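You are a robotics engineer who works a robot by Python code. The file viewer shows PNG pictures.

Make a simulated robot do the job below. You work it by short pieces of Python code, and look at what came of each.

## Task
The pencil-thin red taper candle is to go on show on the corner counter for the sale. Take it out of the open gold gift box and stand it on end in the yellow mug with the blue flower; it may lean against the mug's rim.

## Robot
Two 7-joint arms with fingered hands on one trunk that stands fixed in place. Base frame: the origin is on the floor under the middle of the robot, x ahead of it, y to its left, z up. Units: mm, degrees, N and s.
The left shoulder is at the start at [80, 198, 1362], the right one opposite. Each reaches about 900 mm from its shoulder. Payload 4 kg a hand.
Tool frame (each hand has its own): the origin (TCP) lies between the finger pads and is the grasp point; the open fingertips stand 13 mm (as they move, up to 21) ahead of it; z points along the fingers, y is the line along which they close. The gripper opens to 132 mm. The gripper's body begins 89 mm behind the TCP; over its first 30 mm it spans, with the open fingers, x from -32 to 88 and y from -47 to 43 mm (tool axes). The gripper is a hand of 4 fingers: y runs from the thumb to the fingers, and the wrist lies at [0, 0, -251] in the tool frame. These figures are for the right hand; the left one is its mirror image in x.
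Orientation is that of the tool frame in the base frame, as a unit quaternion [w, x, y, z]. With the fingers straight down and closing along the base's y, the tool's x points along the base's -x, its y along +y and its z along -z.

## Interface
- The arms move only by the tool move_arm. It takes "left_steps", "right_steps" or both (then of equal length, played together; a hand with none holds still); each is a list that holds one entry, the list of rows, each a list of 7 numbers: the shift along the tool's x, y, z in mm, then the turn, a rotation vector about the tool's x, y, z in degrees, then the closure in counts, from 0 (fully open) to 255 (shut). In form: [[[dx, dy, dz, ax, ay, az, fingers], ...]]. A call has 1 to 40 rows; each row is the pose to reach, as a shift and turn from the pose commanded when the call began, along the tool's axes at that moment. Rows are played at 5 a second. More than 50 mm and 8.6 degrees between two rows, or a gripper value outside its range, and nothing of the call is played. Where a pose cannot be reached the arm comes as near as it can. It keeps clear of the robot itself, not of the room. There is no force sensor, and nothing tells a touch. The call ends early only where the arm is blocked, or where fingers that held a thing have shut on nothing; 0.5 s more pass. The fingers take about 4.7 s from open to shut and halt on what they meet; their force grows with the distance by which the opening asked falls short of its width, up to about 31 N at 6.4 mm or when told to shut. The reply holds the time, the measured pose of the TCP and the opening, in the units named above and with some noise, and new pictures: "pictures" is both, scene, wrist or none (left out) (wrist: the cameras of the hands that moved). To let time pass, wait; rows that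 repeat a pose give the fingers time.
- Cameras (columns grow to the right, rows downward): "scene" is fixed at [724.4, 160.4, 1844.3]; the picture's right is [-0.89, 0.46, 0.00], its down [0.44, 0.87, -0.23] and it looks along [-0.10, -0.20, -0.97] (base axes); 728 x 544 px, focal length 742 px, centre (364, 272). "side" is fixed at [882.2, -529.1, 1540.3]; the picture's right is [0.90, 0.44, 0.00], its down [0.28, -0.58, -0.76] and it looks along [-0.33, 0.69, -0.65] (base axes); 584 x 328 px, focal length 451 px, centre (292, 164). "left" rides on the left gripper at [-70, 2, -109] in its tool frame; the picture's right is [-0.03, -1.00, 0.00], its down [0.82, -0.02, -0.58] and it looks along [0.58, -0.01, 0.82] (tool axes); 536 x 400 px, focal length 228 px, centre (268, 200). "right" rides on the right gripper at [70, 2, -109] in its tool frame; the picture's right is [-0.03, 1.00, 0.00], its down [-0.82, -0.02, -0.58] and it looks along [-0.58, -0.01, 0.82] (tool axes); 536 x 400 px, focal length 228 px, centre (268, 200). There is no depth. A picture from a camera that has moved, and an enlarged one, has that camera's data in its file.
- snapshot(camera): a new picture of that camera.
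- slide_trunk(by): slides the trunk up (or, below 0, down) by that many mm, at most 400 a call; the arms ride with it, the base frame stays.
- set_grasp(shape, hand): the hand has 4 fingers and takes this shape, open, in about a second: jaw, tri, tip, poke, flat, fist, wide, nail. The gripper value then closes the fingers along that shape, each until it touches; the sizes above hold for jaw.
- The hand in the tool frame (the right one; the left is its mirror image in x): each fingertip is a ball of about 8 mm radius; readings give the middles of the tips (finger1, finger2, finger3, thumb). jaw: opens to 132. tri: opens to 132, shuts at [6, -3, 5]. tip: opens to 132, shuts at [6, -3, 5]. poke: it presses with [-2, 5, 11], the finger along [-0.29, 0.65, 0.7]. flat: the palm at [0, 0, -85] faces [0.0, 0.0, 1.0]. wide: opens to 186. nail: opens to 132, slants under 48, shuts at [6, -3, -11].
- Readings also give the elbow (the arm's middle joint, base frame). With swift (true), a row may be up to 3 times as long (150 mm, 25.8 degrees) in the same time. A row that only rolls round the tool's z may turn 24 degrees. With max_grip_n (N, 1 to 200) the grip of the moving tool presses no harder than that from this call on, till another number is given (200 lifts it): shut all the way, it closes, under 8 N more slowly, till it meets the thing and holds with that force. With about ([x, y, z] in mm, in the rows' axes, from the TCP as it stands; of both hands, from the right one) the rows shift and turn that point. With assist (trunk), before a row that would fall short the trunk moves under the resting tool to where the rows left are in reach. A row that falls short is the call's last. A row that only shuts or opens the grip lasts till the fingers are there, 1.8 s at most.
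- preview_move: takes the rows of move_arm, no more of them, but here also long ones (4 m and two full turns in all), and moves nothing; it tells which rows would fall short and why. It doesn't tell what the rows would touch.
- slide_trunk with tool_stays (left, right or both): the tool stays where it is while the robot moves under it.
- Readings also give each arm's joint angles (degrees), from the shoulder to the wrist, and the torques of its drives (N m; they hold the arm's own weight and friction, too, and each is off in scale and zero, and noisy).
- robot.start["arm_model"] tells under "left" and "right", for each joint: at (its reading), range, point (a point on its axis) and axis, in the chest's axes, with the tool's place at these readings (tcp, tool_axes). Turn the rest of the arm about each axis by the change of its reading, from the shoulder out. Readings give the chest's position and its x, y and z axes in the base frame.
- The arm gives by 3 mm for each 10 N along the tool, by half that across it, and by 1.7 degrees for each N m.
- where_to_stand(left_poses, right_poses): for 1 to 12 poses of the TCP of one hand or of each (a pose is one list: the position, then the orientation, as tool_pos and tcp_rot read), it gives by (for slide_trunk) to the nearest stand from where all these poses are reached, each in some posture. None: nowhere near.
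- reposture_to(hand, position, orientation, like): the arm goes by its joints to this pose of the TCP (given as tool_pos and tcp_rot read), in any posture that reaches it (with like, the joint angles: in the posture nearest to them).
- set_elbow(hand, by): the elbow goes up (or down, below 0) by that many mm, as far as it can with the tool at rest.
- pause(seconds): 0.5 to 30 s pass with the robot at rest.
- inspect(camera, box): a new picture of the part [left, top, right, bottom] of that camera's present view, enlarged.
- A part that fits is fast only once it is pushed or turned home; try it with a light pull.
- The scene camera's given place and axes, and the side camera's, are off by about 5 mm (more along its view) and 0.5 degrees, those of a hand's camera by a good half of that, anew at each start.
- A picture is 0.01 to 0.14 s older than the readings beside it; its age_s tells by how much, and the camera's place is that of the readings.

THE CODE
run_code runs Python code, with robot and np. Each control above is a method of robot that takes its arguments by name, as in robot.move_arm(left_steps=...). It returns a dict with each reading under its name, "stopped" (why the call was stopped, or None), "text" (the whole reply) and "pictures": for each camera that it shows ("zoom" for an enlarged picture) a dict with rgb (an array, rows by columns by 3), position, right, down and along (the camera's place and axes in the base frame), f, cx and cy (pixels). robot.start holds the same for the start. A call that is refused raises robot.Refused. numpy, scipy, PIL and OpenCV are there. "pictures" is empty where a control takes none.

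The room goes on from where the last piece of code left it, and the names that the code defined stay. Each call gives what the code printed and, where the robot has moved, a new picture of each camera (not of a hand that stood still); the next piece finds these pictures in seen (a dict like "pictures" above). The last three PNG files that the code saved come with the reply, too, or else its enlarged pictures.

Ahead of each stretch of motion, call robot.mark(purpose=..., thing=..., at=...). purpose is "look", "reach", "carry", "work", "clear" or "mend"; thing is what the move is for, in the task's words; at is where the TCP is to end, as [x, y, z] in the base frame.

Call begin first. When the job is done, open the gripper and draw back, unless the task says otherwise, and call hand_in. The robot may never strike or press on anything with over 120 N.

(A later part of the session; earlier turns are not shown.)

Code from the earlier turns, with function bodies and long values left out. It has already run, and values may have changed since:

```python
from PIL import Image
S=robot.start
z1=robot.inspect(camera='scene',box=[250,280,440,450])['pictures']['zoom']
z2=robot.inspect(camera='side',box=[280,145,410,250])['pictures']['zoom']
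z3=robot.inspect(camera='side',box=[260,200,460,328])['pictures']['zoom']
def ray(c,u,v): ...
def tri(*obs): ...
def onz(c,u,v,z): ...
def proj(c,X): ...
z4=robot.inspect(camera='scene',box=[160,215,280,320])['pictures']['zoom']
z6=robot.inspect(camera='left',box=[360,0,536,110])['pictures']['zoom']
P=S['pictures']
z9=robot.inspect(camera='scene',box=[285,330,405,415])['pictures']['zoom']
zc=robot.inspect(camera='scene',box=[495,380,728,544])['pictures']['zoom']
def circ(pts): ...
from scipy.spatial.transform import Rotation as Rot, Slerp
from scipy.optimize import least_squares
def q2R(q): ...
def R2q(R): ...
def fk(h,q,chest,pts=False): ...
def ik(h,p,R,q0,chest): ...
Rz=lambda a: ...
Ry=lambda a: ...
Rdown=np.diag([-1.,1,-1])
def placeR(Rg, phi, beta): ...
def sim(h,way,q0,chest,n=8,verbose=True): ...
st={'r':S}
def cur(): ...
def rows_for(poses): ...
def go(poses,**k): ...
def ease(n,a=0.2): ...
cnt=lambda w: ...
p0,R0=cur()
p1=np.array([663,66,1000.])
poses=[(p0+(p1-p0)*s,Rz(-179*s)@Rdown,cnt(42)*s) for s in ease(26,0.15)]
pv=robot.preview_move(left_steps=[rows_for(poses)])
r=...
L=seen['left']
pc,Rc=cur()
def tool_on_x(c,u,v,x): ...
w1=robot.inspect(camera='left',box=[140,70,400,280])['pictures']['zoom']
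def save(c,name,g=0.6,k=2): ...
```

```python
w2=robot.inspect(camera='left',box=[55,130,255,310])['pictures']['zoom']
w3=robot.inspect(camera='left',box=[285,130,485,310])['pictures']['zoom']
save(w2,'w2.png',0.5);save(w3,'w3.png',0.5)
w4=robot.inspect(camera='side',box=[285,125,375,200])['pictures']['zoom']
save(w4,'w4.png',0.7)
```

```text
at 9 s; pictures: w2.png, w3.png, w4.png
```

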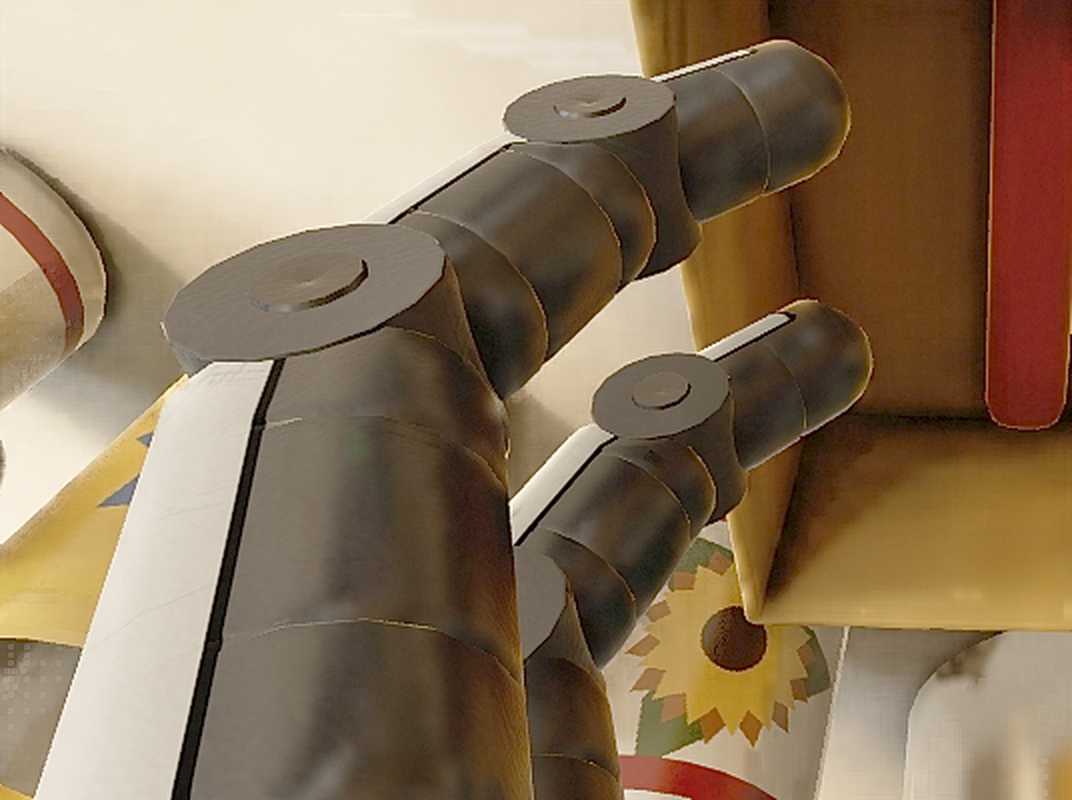

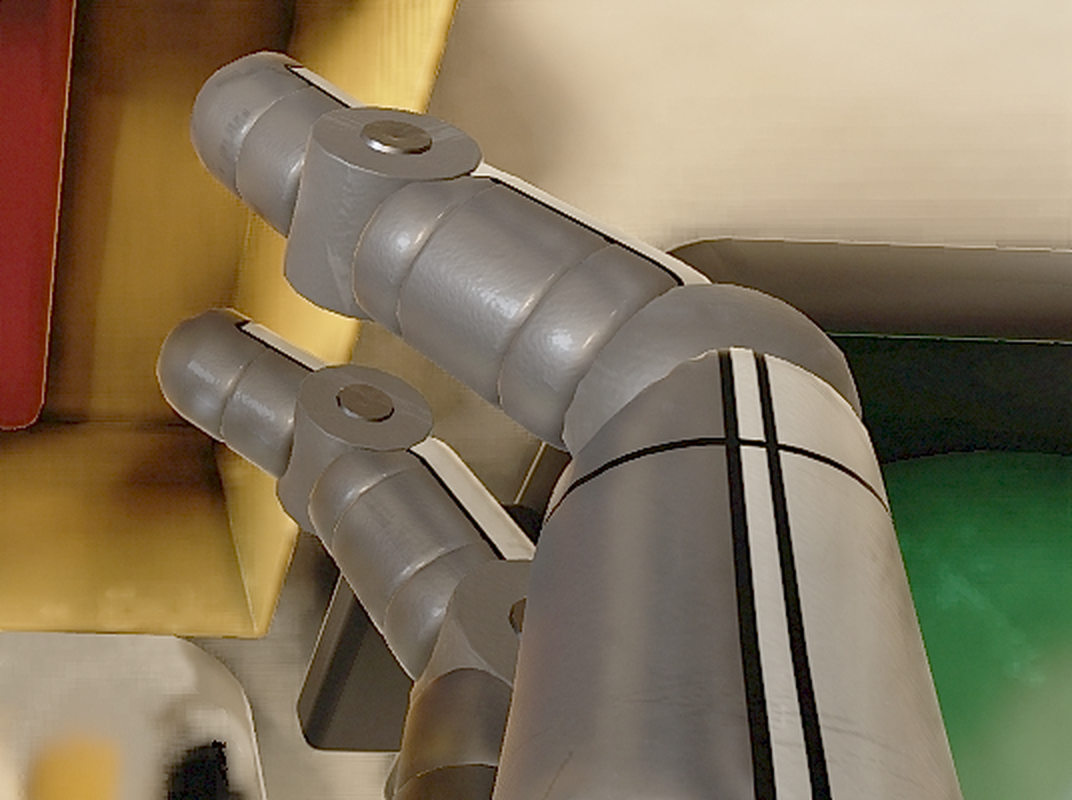

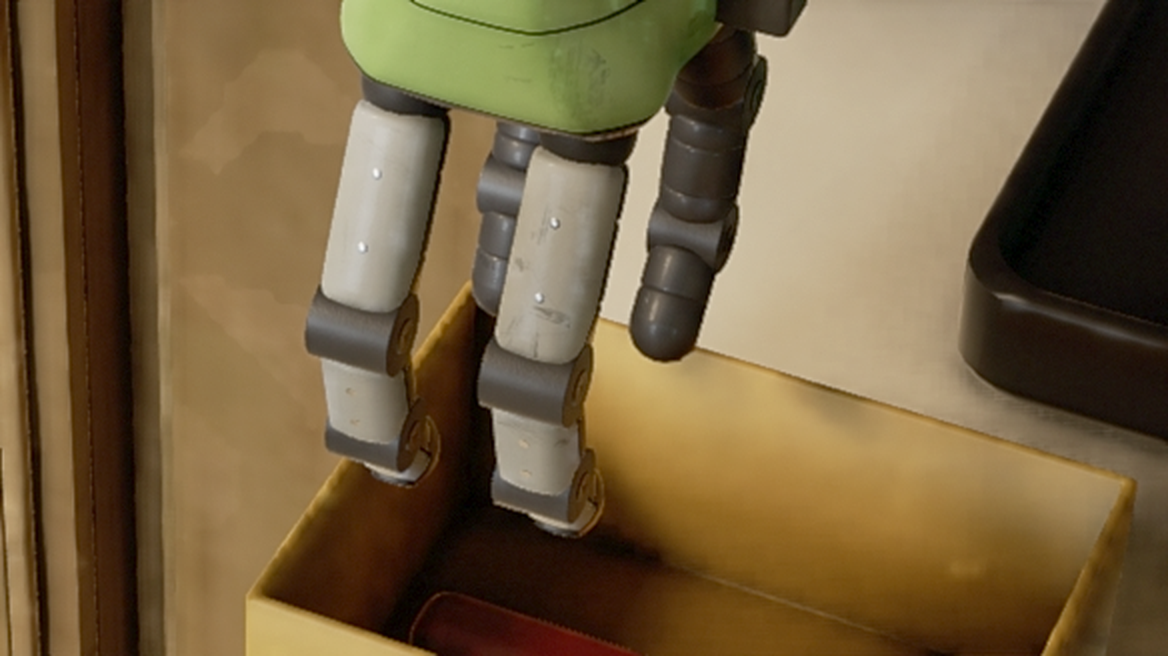

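```python
def to_full(z,u,v,c): return (c['cx']+(u-z['cx'])*c['f']/z['f'],c['cy']+(v-z['cy'])*c['f']/z['f'])
camT=dict(position=Rc.T@(L['position']-pc),right=Rc.T@L['right'],down=Rc.T@L['down'],along=Rc.T@L['along'],f=L['f'],cx=268.,cy=200.)
print(camT)
tips=np.array(r['left_fingertips'])
obs=[to_full(w2,778/2,113/2,L),to_full(w2,813/2,357/2,L),to_full(w3,217/2,365/2,L),to_full(w3,263/2,124/2,L)]
print(np.array(obs),proj(camT,tips))
def adj(c,x):
    R=Rot.from_rotvec(np.radians(x[3:])).as_matrix();d=dict(c);d['position']=c['position']+x[:3]
    for k in('right','down','along'):d[k]=R@c[k]
    return d
s=least_squares(lambda x:np.r_[(proj(adj(camT,x),tips)-np.array(obs)).ravel()/0.7,x[:3]/2.5,x[3:]/0.3],np.zeros(6));print(s.x,s.fun)
cT=adj(camT,s.x)
def onx(uv,x):
    p,d=ray(cT,*uv);return (p+d*(x-p[0])/d[0]).round(1)
for hw in (8,9,10,11):
    print(hw,onx(to_full(w2,589/2,107/2,L),-18-hw),onx(to_full(w2,660/2,394/2,L),18-hw))
hw=9.5
for n,z,uv,x in [('pip1',w2,(306,287),-18),('pip1out',w2,(163,320),-18),('pip1out2',w2,(185,283),-18),('pip1in',w2,(444,270),-18),('dip1',w2,(589,107),-18),('dip1out',w2,(504,113),-18),('dipT',w3,(396,142),-18),('dip3',w3,(364,406),18),('pip3 in',w3,(447,617),18),('pip3 cap edge',w3,(510,615),18)]:
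    print(n,onx(to_full(z,uv[0]/2,uv[1]/2,L),x-hw))
print('thumb pip',onx(to_full(w3,714/2,425/2,L),-18))
print('open: dip1',onx((101,157),-18-hw),'pip1',onx((70,202),-18-hw),'dipT',onx((432,164),-18-hw))
```

```text
{'position': array([ -69.3,    1.7, -109.1]), 'right': array([-0., -1., -0.]), 'down': array([ 0.8, -0. , -0.6]), 'along': array([ 0.6, -0. ,  0.8]), 'f': 228.1, 'cx': 268.0, 'cy': 200.0}
[[209.4 155.4]
 [217.3 210.3]
 [313.2 212.1]
 [323.6 157.9]] [[213.7 153.8]
 [221.4 207.7]
 [312.9 209.6]
 [321.8 155.8]]
[ 1.5 -0.6  5.4  0.   0.1 -0.1] [ 0.4 -0.6  1.2  0.6 -0.1  1.  -1.3 -0.9  0.6 -0.3  2.2  0.1  0.3 -0.5]
8 [-26.   43.2 -12.2] [ 10.   43.  -12.4]
9 [-27.   42.2 -14.4] [  9.   42.5 -13.6]
10 [-28.   41.1 -16.6] [  8.   41.9 -14.7]
11 [-29.   40.1 -18.8] [  7.   41.4 -15.9]
pip1 [-27.5  50.1 -45.8]
pip1out [-27.5  57.  -49.9]
pip1out2 [-27.5  58.5 -45.7]
pip1in [-27.5  41.9 -43.4]
dip1 [-27.5  41.7 -15.5]
dip1out [-27.5  48.8 -17.2]
dipT [-27.5 -35.2 -18.7]
dip3 [  8.5 -41.9 -13.8]
pip3 in [  8.5 -41.1 -43.6]
pip3 cap edge [  8.5 -47.1 -43.3]
thumb pip [-18.  -53.1 -46.4]
open: dip1 [-27.5  66.1 -19.8] pip1 [-27.5  57.3 -50. ] dipT [-27.5 -67.6 -18.9]
at 9 s; pictures: none, as the robot has not moved
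```

```python
def worldcam(z,p,R):
    return dict(position=p+R@cT['position'],right=R@cT['right'],down=R@cT['down'],along=R@cT['along'],f=z['f'],cx=z['cx'],cy=z['cy'])
W1=worldcam(w1,pc,Rc)
for nm,c in (('adj',W1),('raw',w1)):
    print(nm)
    print(' outer',[onz(c,u/2,v/2,960) for u,v in [(154,88),(937,121),(277,764),(747,773)]])
    print(' inner',[onz(c,u/2,v/2,960) for u,v in [(178,107),(912,139),(540,122)]])
    print(' base',[onz(c,u/2,v/2,888) for u,v in [(264,22),(816,48)]])
    print(' candle',[onz(c,u/2,v/2,902) for u,v in [(491,170),(584,172),(538,122),(484,560),(552,562),(517,597)]])
# thumb PIP, open hand, from the scene camera and the left camera at the start
ps,Rs=np.array(S['left_tool_pos']),q2R(S['left_tcp_rot'])
Ws=worldcam(P['left'],ps,Rs)
X,e=tri((zc,161,212),(Ws,438,228));print('thumb pip open',Rs.T@(X-ps),e)
X,e=tri((zc,83,168),(Ws,409,162));print('thumb tip open',Rs.T@(X-ps),e)
# finger PIP now, side camera
for nm,uv in dict(pip1=(408,333),pip2=(582,386),dip1=(417,440),dip2=(583,494),tip3=(663,328)).items():
    p,d=ray(w4,uv[0]/2,uv[1]/2);print(nm,uv,2*proj(w4,pc+Rc@np.array(dict(pip1=[-9,50.5,-45],pip2=[27,50.5,-45],dip1=[-9,42,-14.5],dip2=[27,42,-14.5],tip3=[18,-29,5])[nm])))
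v1=robot.inspect(camera='scene',box=[330,340,450,430])['pictures']['zoom'];save(v1,'v1.png',0.55,2)
for nm,x in dict(pip3=[18,-50.5,-45],pip3o=[18,-59,-45],pipT=[-18,-53,-46],pipTo=[-18,-63,-46]).items(): print(nm,2*proj(v1,pc+Rc@np.array(x)))
```

```text
adj
 outer [array([622.2,   8. , 960. ]), array([621. , 129.4, 960. ]), array([785.9,   7.4, 960. ]), array([783.9, 131.5, 960. ])]
 inner [array([624.8,  11.2, 960. ]), array([623.9, 126.3, 960. ]), array([624.2,  67.3, 960. ])]
 base [array([622.2,   7.2, 888. ]), array([621.3, 130.1, 888. ])]
 candle [array([647.6,  58.3, 902. ]), array([647. ,  79.4, 902. ]), array([636.9,  68.4, 902. ]), array([762.3,  59. , 902. ]), array([762.1,  79.6, 902. ]), array([776.8,  69.6, 902. ])]
raw
 outer [array([621.5,   5.1, 960. ]), array([620.5, 131. , 960. ]), array([790.9,   4.1, 960. ]), array([789.1, 132.6, 960. ])]
 inner [array([624.1,   8.4, 960. ]), array([623.5, 127.8, 960. ]), array([623.7,  66.6, 960. ])]
 base [array([621. ,   4.9, 888. ]), array([620.4, 130.8, 888. ])]
 candle [array([647.2,  57.2, 902. ]), array([646.7,  78.8, 902. ]), array([636.3,  67.6, 902. ]), array([764.8,  57.6, 902. ]), array([764.6,  78.8, 902. ]), array([779.7,  68.5, 902. ])]
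thumb pip open [-17.7 -58.5 -46.2] [0.9, 0.9]
thumb tip open [-19.3 -74.1   4.1] [1.9, 1.9]
pip1 (408, 333) [407.8 310.1]
pip2 (582, 386) [580.4 359.4]
dip1 (417, 440) [420.9 401.5]
dip2 (583, 494) [588.  450.6]
tip3 (663, 328) [661.6 305.8]
pip3 [662.4 569. ]
pip3o [708.8 654.8]
pipT [1033.3  398.3]
pipTo [1088.7  498.5]
at 9 s; pictures: v1.png
```

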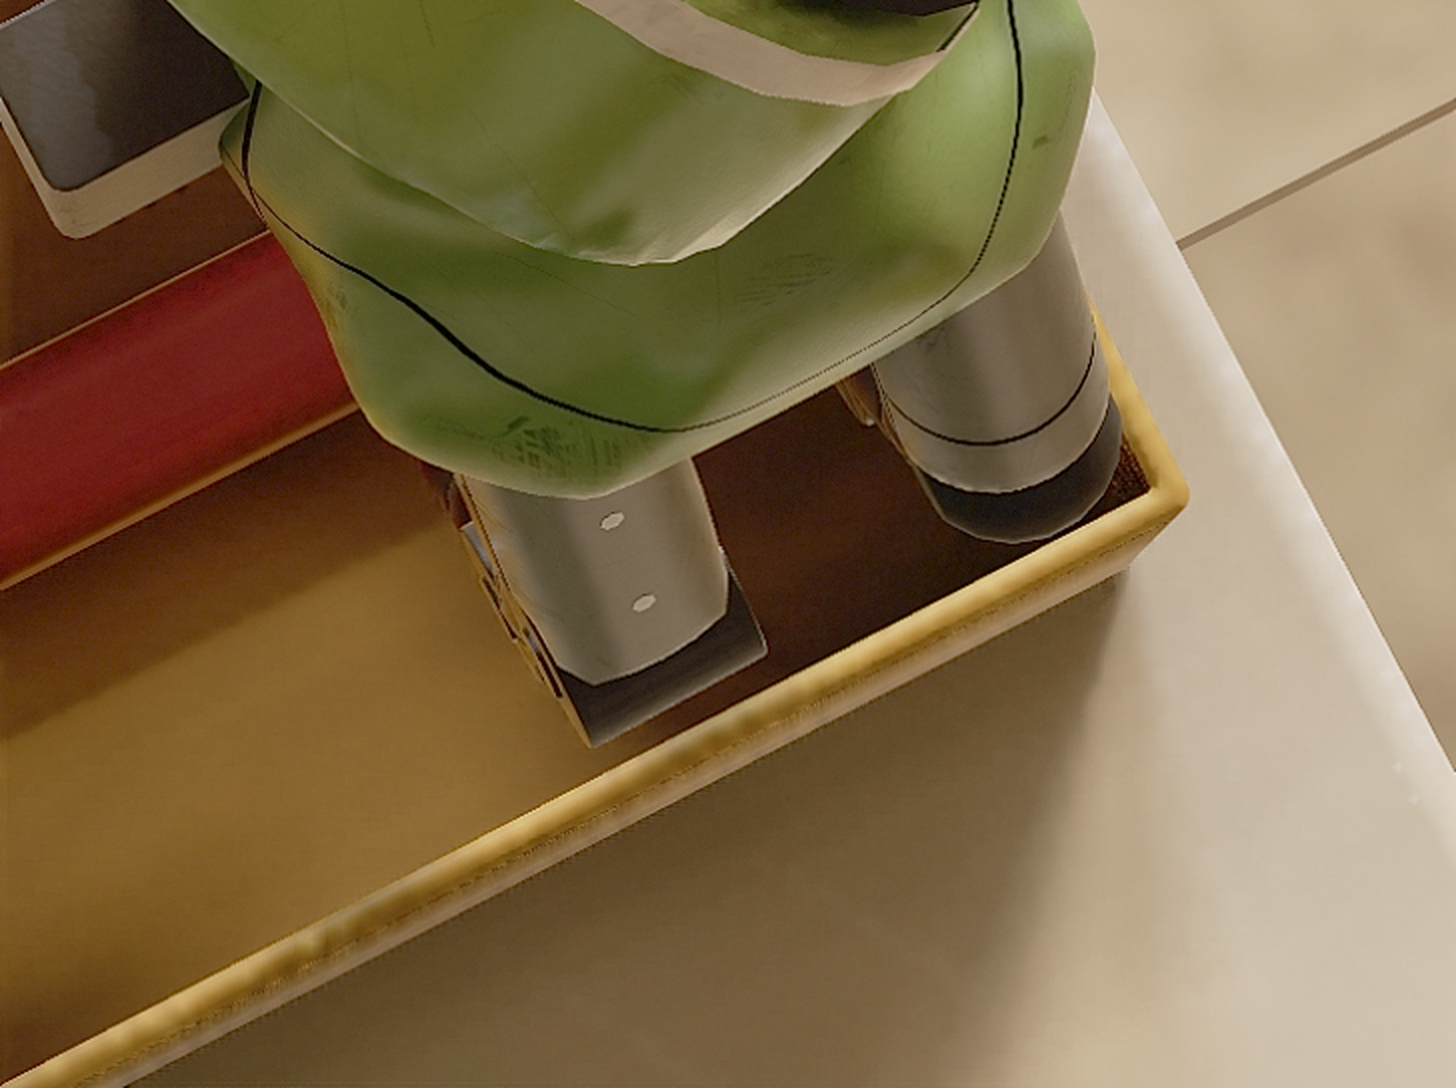

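```python
views=[(pc,Rc,w1)]
def line(p1,R1,g0,g1,n,gs=1.0):
    p0,R0=cur();sl=Slerp([0,1],Rot.from_matrix([R0,R1]))
    return [(p0+(np.array(p1,float)-p0)*s,sl(min(s,1)).as_matrix(),g0+(g1-g0)*min(1,(i+1)/n/gs)) for i,s in enumerate(ease(n,0.3))]
Rg=Rz(-180.3)@Rdown
robot.mark(purpose='reach',thing='red taper candle',at=[662,68,908])
r=go(line([662,68,927],Rg,cnt(42),cnt(26),8,0.6))
p2,R2=cur()
u1=robot.inspect(camera='left',box=[0,0,536,400])['pictures']['zoom'];save(u1,'u1.png',0.55)
u2=robot.inspect(camera='scene',box=[330,340,450,430])['pictures']['zoom'];save(u2,'u2.png',0.55,2)
u3=robot.inspect(camera='side',box=[285,150,375,225])['pictures']['zoom'];save(u3,'u3.png',0.7)
```

```text
stopped None
t 10.6
left_tool_pos [662.6, 68.8, 926.8]
left_tcp_rot [-0.002, 1.0, -0.005, -0.002]
left_width 26.1
left_fingertips [[-18.2, 21.6, 4.6], [18.2, 21.4, 5.6], [17.6, -21.1, 4.8], [-18.2, -21.3, 4.9]]
left_joint angles [-12.6, 46.9, 34.1, 28.2, 54.3, -140.7, -23.6]
left_joint torques [-0.44, 22.27, 18.61, 9.01, -0.09, -0.02, -0.08]
chest position [3.1, -0.1, 1218.7]
at 11 s; pictures: scene, left, side, u1.png, u2.png, u3.png
```

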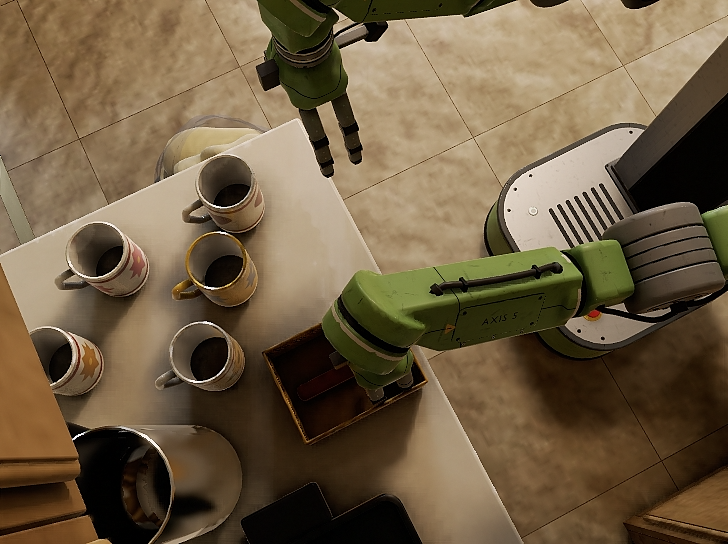

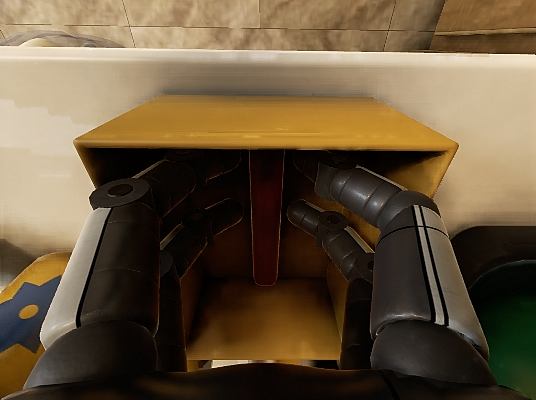

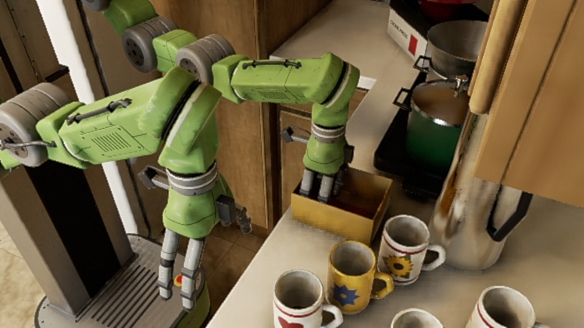

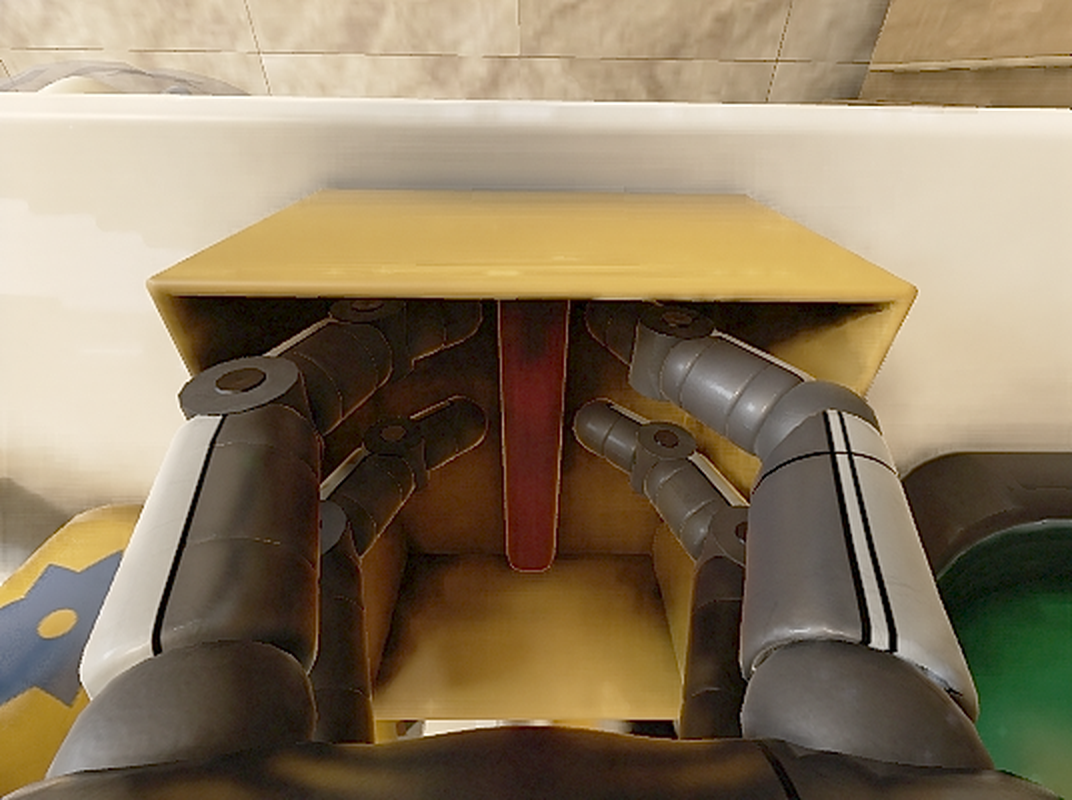

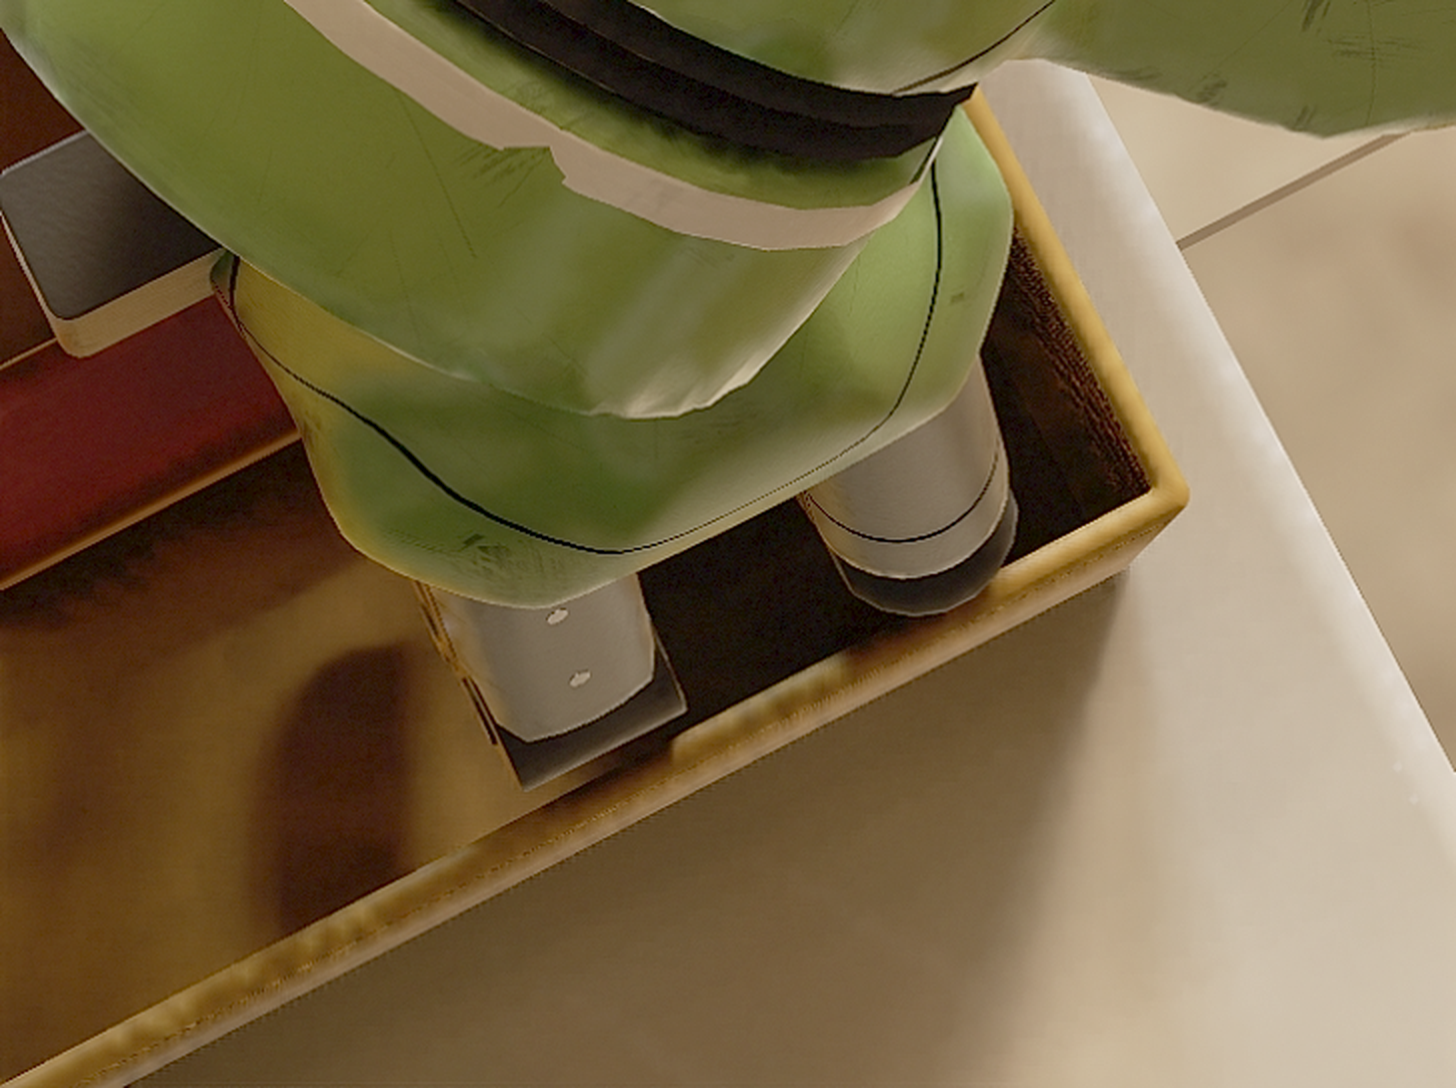

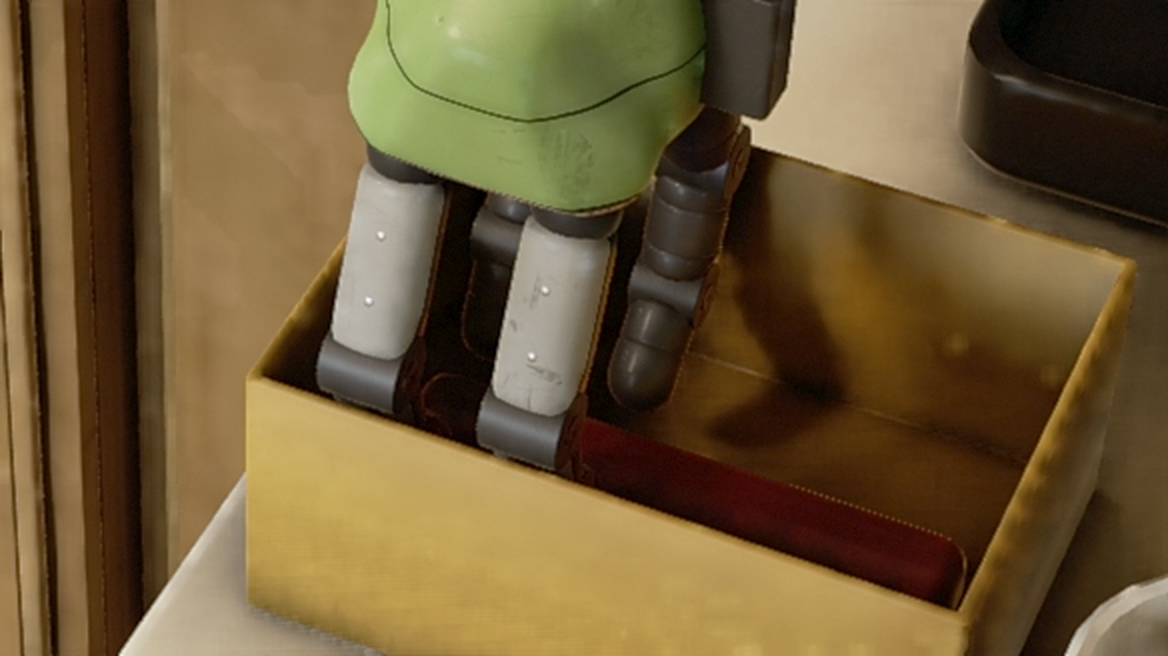

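```python
camT0=dict(position=np.array([-70,2,-109.]),right=camT['right'],down=camT['down'],along=camT['along'],f=228.1,cx=268.,cy=200.)
# mean nominal mount from several readings
Ms=[];Ps=[]
for c,p,R in [(P['left'],ps,Rs),(L,pc,Rc),(w1,pc,Rc),(w2,pc,Rc),(w3,pc,Rc),(u1,p2,R2),(seen['left'],p2,R2)]:
    Ms.append(R.T@np.c_[c['right'],c['down'],c['along']]);Ps.append(R.T@(c['position']-p))
M=Rot.from_matrix(Ms).mean().as_matrix();print(np.array(Ps))
camT0.update(right=M[:,0],down=M[:,1],along=M[:,2])
HP=[(ps,Rs),(pc,Rc),(p2,R2)]
def model(x):
    sc=adj(P['scene'],x[0:6]);sd=adj(P['side'],x[6:12]);hc=adj(camT0,x[12:18])
    hp=[(p+x[18+6*i:21+6*i],Rot.from_rotvec(np.radians(x[21+6*i:24+6*i])).as_matrix()@R) for i,(p,R) in enumerate(HP)]
    return sc,sd,hc,hp
def wz(c,z): d=dict(c);d.update(f=z['f'],cx=z['cx'],cy=z['cy']);return d
def hcam(hc,pr,z):
    p,R=pr;return dict(position=p+R@hc['position'],right=R@hc['right'],down=R@hc['down'],along=R@hc['along'],f=z['f'],cx=z['cx'],cy=z['cy'])
def res(x):
    sc,sd,hc,hp=model(x);o=[]
    bx,by,yaw,hl,hw_,zt,zb_=x[36:43]
    B=lambda i,j,z:np.array([bx,by,z])+Rz(yaw)@np.array([i*hl,j*hw_,0])
    def ob(c,X,uv,k=1,s=0.7):
        w=(X-c['position'])@c['along'];o.extend((proj(c,X)-np.array(uv)/k)*w/c['f']/s)
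    c=wz(sc,z1);ob(c,B(-1,-1,zt),(482,39));ob(c,B(1,-1,zt),(97,231));ob(c,B(1,1,zt),(241,529));ob(c,B(-1,1,zt),(631,325))
    c=wz(sd,u3);ob(c,B(-1,-1,zt),(245,377),2);ob(c,B(1,-1,zt),(966,622),2);ob(c,B(1,1,zt),(1139,258),2);ob(c,B(-1,-1,zb_),(247,605),2)
    c=wz(sd,z2);ob(c,B(-1,1,zt),(206,37))
    c=hcam(hc,hp[0],z6);ob(c,B(-1,-1,zt),(425,194));ob(c,B(-1,1,zt),(124,187));ob(c,B(-1,1,zb_),(50,175))
    c=hcam(hc,hp[1],w1);ob(c,B(-1,-1,zt),(152,90),2);ob(c,B(-1,1,zt),(939,123),2);ob(c,B(1,-1,zt),(277,764),2);ob(c,B(1,1,zt),(747,773),2);ob(c,B(-1,-1,zb_),(264,22),2);ob(c,B(-1,1,zb_),(816,48),2)
    c=hcam(hc,hp[2],u1);ob(c,B(-1,-1,zt),(144,282),2);ob(c,B(-1,1,zt),(920,288),2);ob(c,B(-1,-1,zb_),(323,190),2);ob(c,B(-1,1,zb_),(747,194),2)
    T=lambda i,v:hp[i][0]+hp[i][1]@np.array(v)
    ob(c,T(2,[18.2,21.4,5.6]),(459,424),2);ob(c,T(2,[17.6,-21.1,4.8]),(601,426),2)
    c=hcam(hc,hp[1],w1)
    for t,uv in zip(tips,[(311,322),(342,529),(694,536),(739,333)]): ob(c,T(1,t),uv,2)
    ob(wz(sd,w4),T(1,tips[2]),(664,326),2);ob(wz(sd,u3),T(2,[17.6,-21.1,4.8]),(643,375),2)
    ob(wz(sc,zc),T(0,[-18.5,-73.9,5.6]),(87,172));ob(wz(sc,zc),T(0,[18.4,-73.8,5.1]),(199,112))
    # candle silhouettes
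    cy_,cz_,cyaw,cr=x[43:47];a=Rz(cyaw)@np.array([1.,0,0]);C=np.array([704,cy_,cz_])
    def sil(c,uv,k):
        p,d=ray(c,uv[0]/k,uv[1]/k);n=np.cross(d,a);o.append((abs((C-p)@n)/np.linalg.norm(n)-cr)/0.4)
    for uv in [(130,331),(560,111),(175,419),(610,199)]: sil(wz(sc,z9),uv,1)
    for uv in [(491,170),(584,172),(484,560),(552,562)]: sil(hcam(hc,hp[1],w1),uv,2)
    for uv in [(498,305),(570,305),(507,550),(556,550)]: sil(hcam(hc,hp[2],u1),uv,2)
    for uv in [(185,120),(223,2),(243,122),(289,2)]: sil(hcam(hc,hp[0],z6),uv,1)
    for uv in [(600,421),(930,531)]: sil(wz(sd,u3),uv,2)
    pr=np.r_[x[0:3]/5,x[3:6]/.5,x[6:9]/5,x[9:12]/.5,x[12:15]/3,x[15:18]/.3,x[18:36]/np.tile([.7,.7,.7,.15,.15,.15],3)]
    return np.r_[o,pr]
x0=np.r_[np.zeros(36),702,68,0,80,60,960,888,68,903,0,11]
sol=least_squares(res,x0,loss='soft_l1');xb=sol.x
sdv=np.sqrt(np.diag(np.linalg.inv(sol.jac.T@sol.jac)))
print(xb[:18],'\n',xb[18:36],'\nbox',xb[36:43],sdv[36:43],'\ncandle',xb[43:],sdv[43:]);print(sol.fun[:-36])
SC,SD,HC,hp=model(xb)
print('ends',onz(wz(SC,z9),646,124,xb[44]),onz(wz(SC,z9),82,416,xb[44]),onz(hcam(HC,hp[1],w1),269,61,xb[44]))
print('mug',tri((wz(SC,z4),346,236),(wz(SD,z3),272,153)))
```

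```text
[[ -71.5    1.2 -110.2]
 [ -69.3    1.7 -109.1]
 [ -69.3    1.7 -109.1]
 [ -69.3    1.7 -109.1]
 [ -69.3    1.7 -109.1]
 [ -69.8    1.2 -109.3]
 [ -69.8    1.2 -109.3]]
[ 0.3  1.4 -5.8 -0.2  0.3 -0.1  2.8 -1.   3.1  0.2  0.1  0.2  1.3 -1.2  3.2  0.1  0.   0.2] 
 [-0.2 -0.2 -0.1  0.   0.  -0.   0.1  0.3 -0.2  0.1  0.  -0.   0.  -0.1  0.3 -0.  -0.  -0. ] 
box [699.4  69.1   0.   79.3  59.6 965.5 895.4] [0.6 0.6 0.2 0.4 0.3 0.9 1.2] 
candle [ 69.  910.4  -0.1  10.4] [0.6 1.  0.3 0.2]
[-1.   0.   0.6  0.1 -0.1 -1.  -0.1 -0.7  0.6  0.1  0.5  0.   0.1 -0.   0.1  0.  -0.4 -1.1  0.4  0.2 -2.3 -0.2 -0.6 -0.2 -0.4 -0.6  0.2  0.1  1.2 -0.5 -0.8
  0.4  0.3  0.1 -0.3  0.2  0.2 -0.2  0.2 -0.1 -1.1 -0.1  0.   0.2  1.4 -1.7 -0.4 -1.6 -0.1  0.7  0.1  1.2  1.1  1.1 -1.3 -0.2 -0.1 -0.2 -0.5  0.2 -0.   0.3
  0.1  0.4 -0.4  0.  -1.3  0.  -0.4 -0.7 -0.9 -1.3 -0.1 -0.3  0.   0.3  2.2  3.5  0.8  1.7  0.2  0.2]
ends [635.1  69.2 910.4] [765.1  69.7 910.4] [634.4  68.7 910.4]
mug (array([ 778.6, -107.1,  994.4]), [0.6, 0.6])
at 11 s; pictures: none, as the robot has not moved
```

```python
robot.mark(purpose='reach',thing='red taper candle',at=[660,67,915.5])
Rg=Rz(-180.2)@Rdown;pg=np.array([660,67,915.5])
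poses=[([661,67,924],Rg,cnt(22.8)),([660.3,67,920],Rg,cnt(22.8)),([660,67,917],Rg,cnt(22.8)),(pg,Rg,cnt(22.8)),(pg,Rg,255)]
r=go(poses,max_grip_n=14)
p3,R3=cur()
u1=robot.inspect(camera='left',box=[140,100,400,300])['pictures']['zoom'];save(u1,'u1.png',0.45)
u2=robot.inspect(camera='scene',box=[250,280,440,450])['pictures']['zoom'];save(u2,'u2.png',0.55,2)
u3b=robot.inspect(camera='side',box=[285,150,375,225])['pictures']['zoom'];save(u3b,'u3.png',0.6)
```

```text
stopped None
t 12.6
left_tool_pos [660.1, 66.6, 916.0]
left_tcp_rot [0.0, 1.0, -0.001, 0.001]
left_width 17.1
left_fingertips [[-17.7, 14.7, 4.4], [18.3, 15.6, 4.9], [17.8, -15.1, 3.3], [-18.0, -14.4, 5.1]]
left_joint angles [-12.7, 44.5, 34.7, 29.8, 53.5, -139.5, -23.8]
left_joint torques [-0.18, 22.06, 18.8, 8.72, 0.04, -0.11, 0.02]
chest position [3.2, -0.0, 1218.7]
at 13 s; pictures: scene, left, side, u1.png, u2.png, u3.png
```

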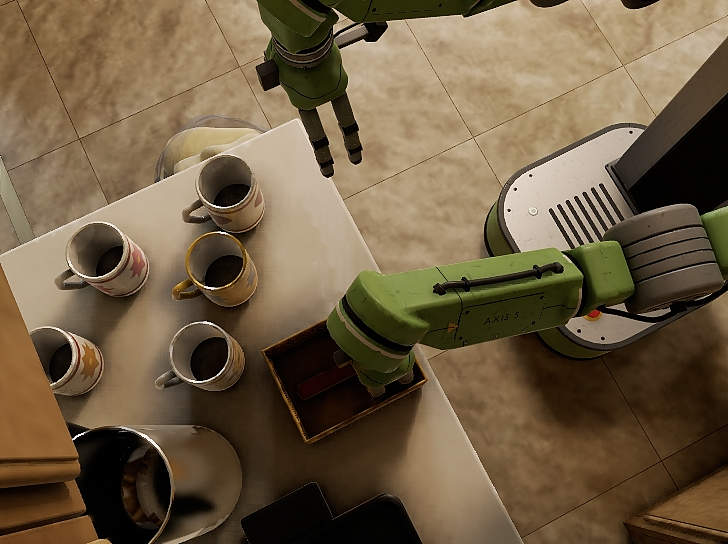

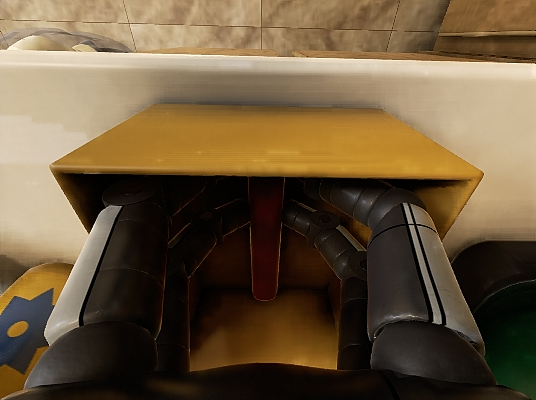

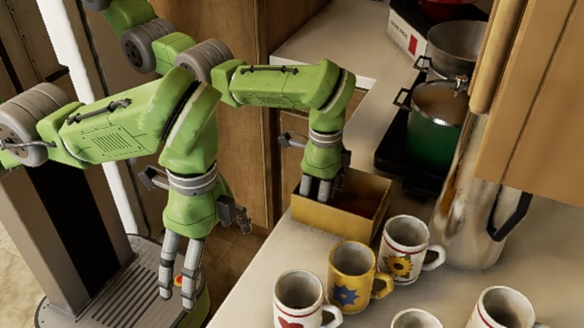

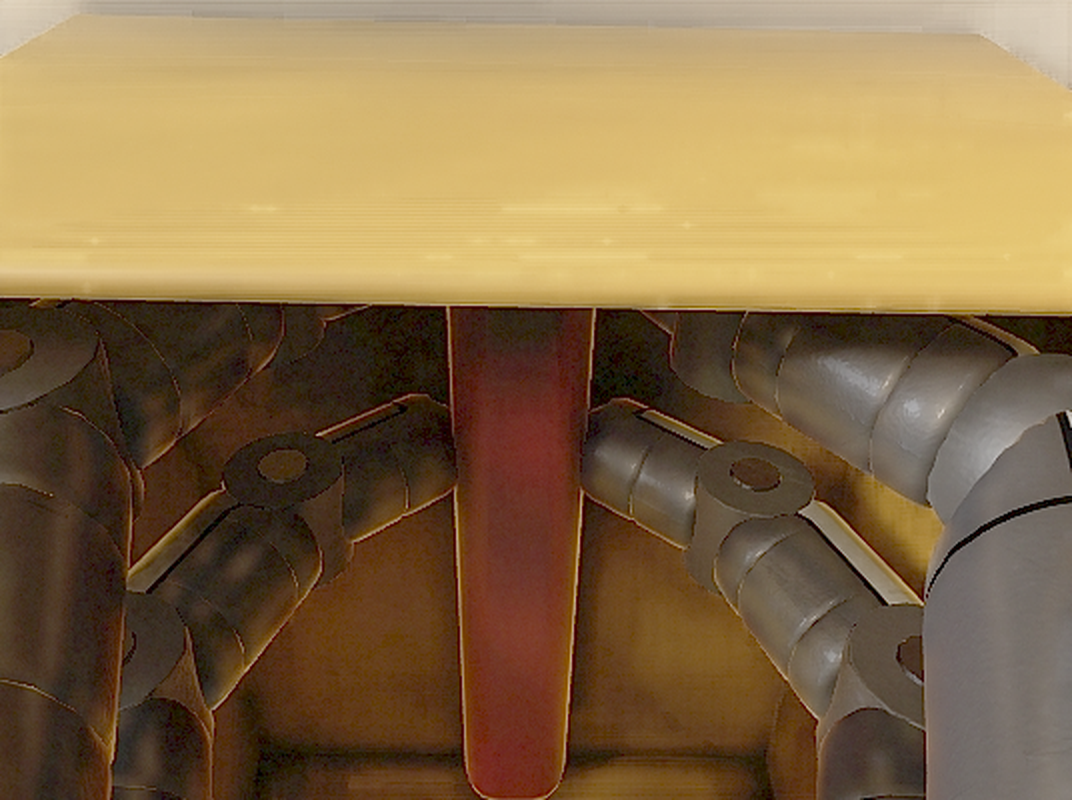

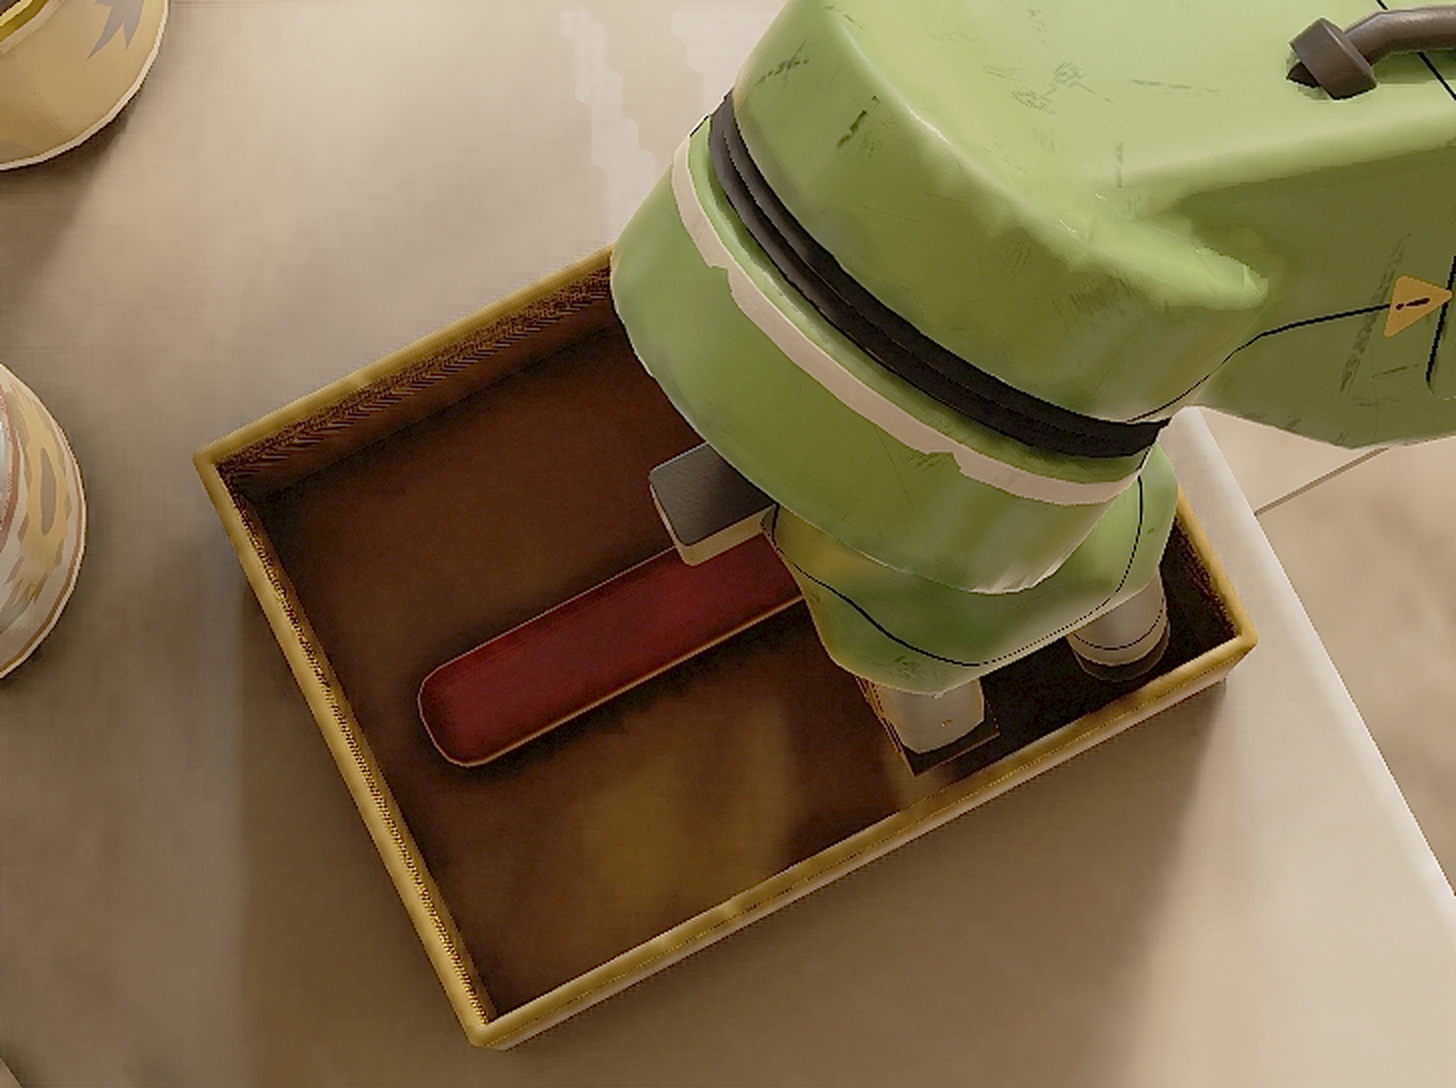

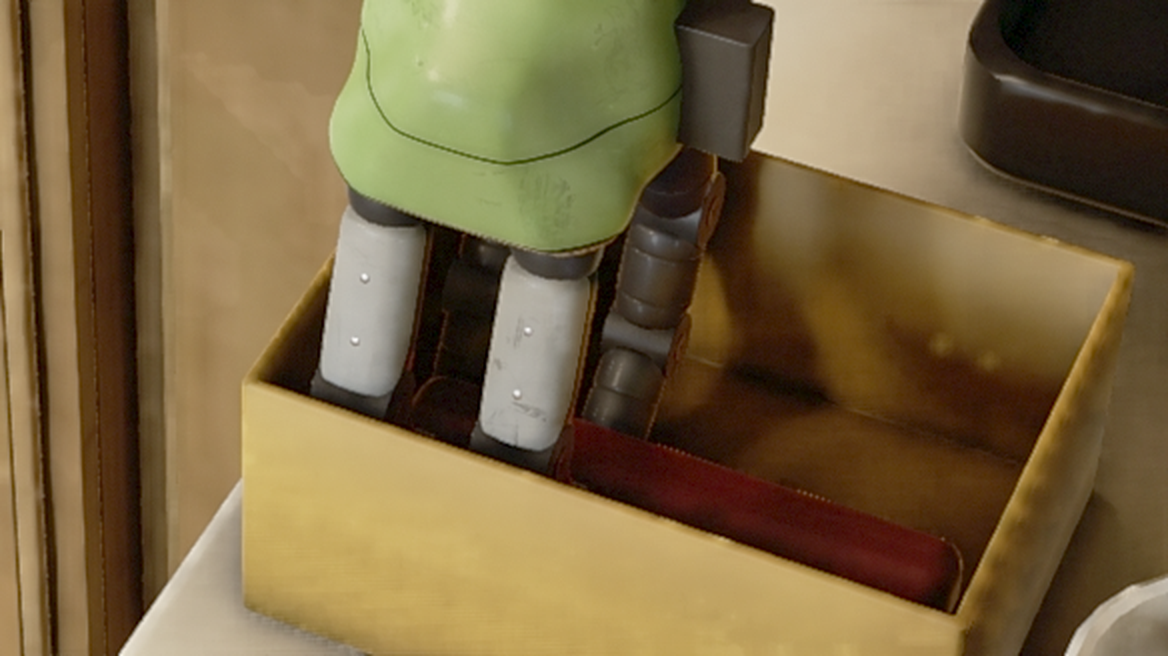

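```python
robot.mark(purpose='carry',thing='red taper candle',at=[660,67,1005])
r=go(line([660,67,1005],Rg,255,255,9))
p4,R4=cur()
a1=robot.inspect(camera='left',box=[140,100,420,320])['pictures']['zoom'];save(a1,'u1.png',0.55)
a2=robot.inspect(camera='scene',box=[250,280,440,450])['pictures']['zoom'];save(a2,'u2.png',0.55,2)
a3=robot.inspect(camera='side',box=[285,130,385,215])['pictures']['zoom'];save(a3,'u3.png',0.6)
```

```text
stopped None
t 14.8
left_tool_pos [660.7, 67.8, 1005.4]
left_tcp_rot [0.0, 1.0, -0.001, 0.002]
left_width 17.1
left_fingertips [[-17.7, 14.7, 4.4], [18.3, 15.6, 4.9], [17.8, -15.1, 3.3], [-18.0, -14.4, 5.1]]
left_joint angles [-12.7, 51.7, 44.6, 17.3, 61.1, -149.2, -16.3]
left_joint torques [-0.25, 22.02, 18.01, 8.22, 0.02, -0.1, -0.01]
chest position [3.1, -0.0, 1218.7]
at 15 s; pictures: scene, left, side, u1.png, u2.png, u3.png
```

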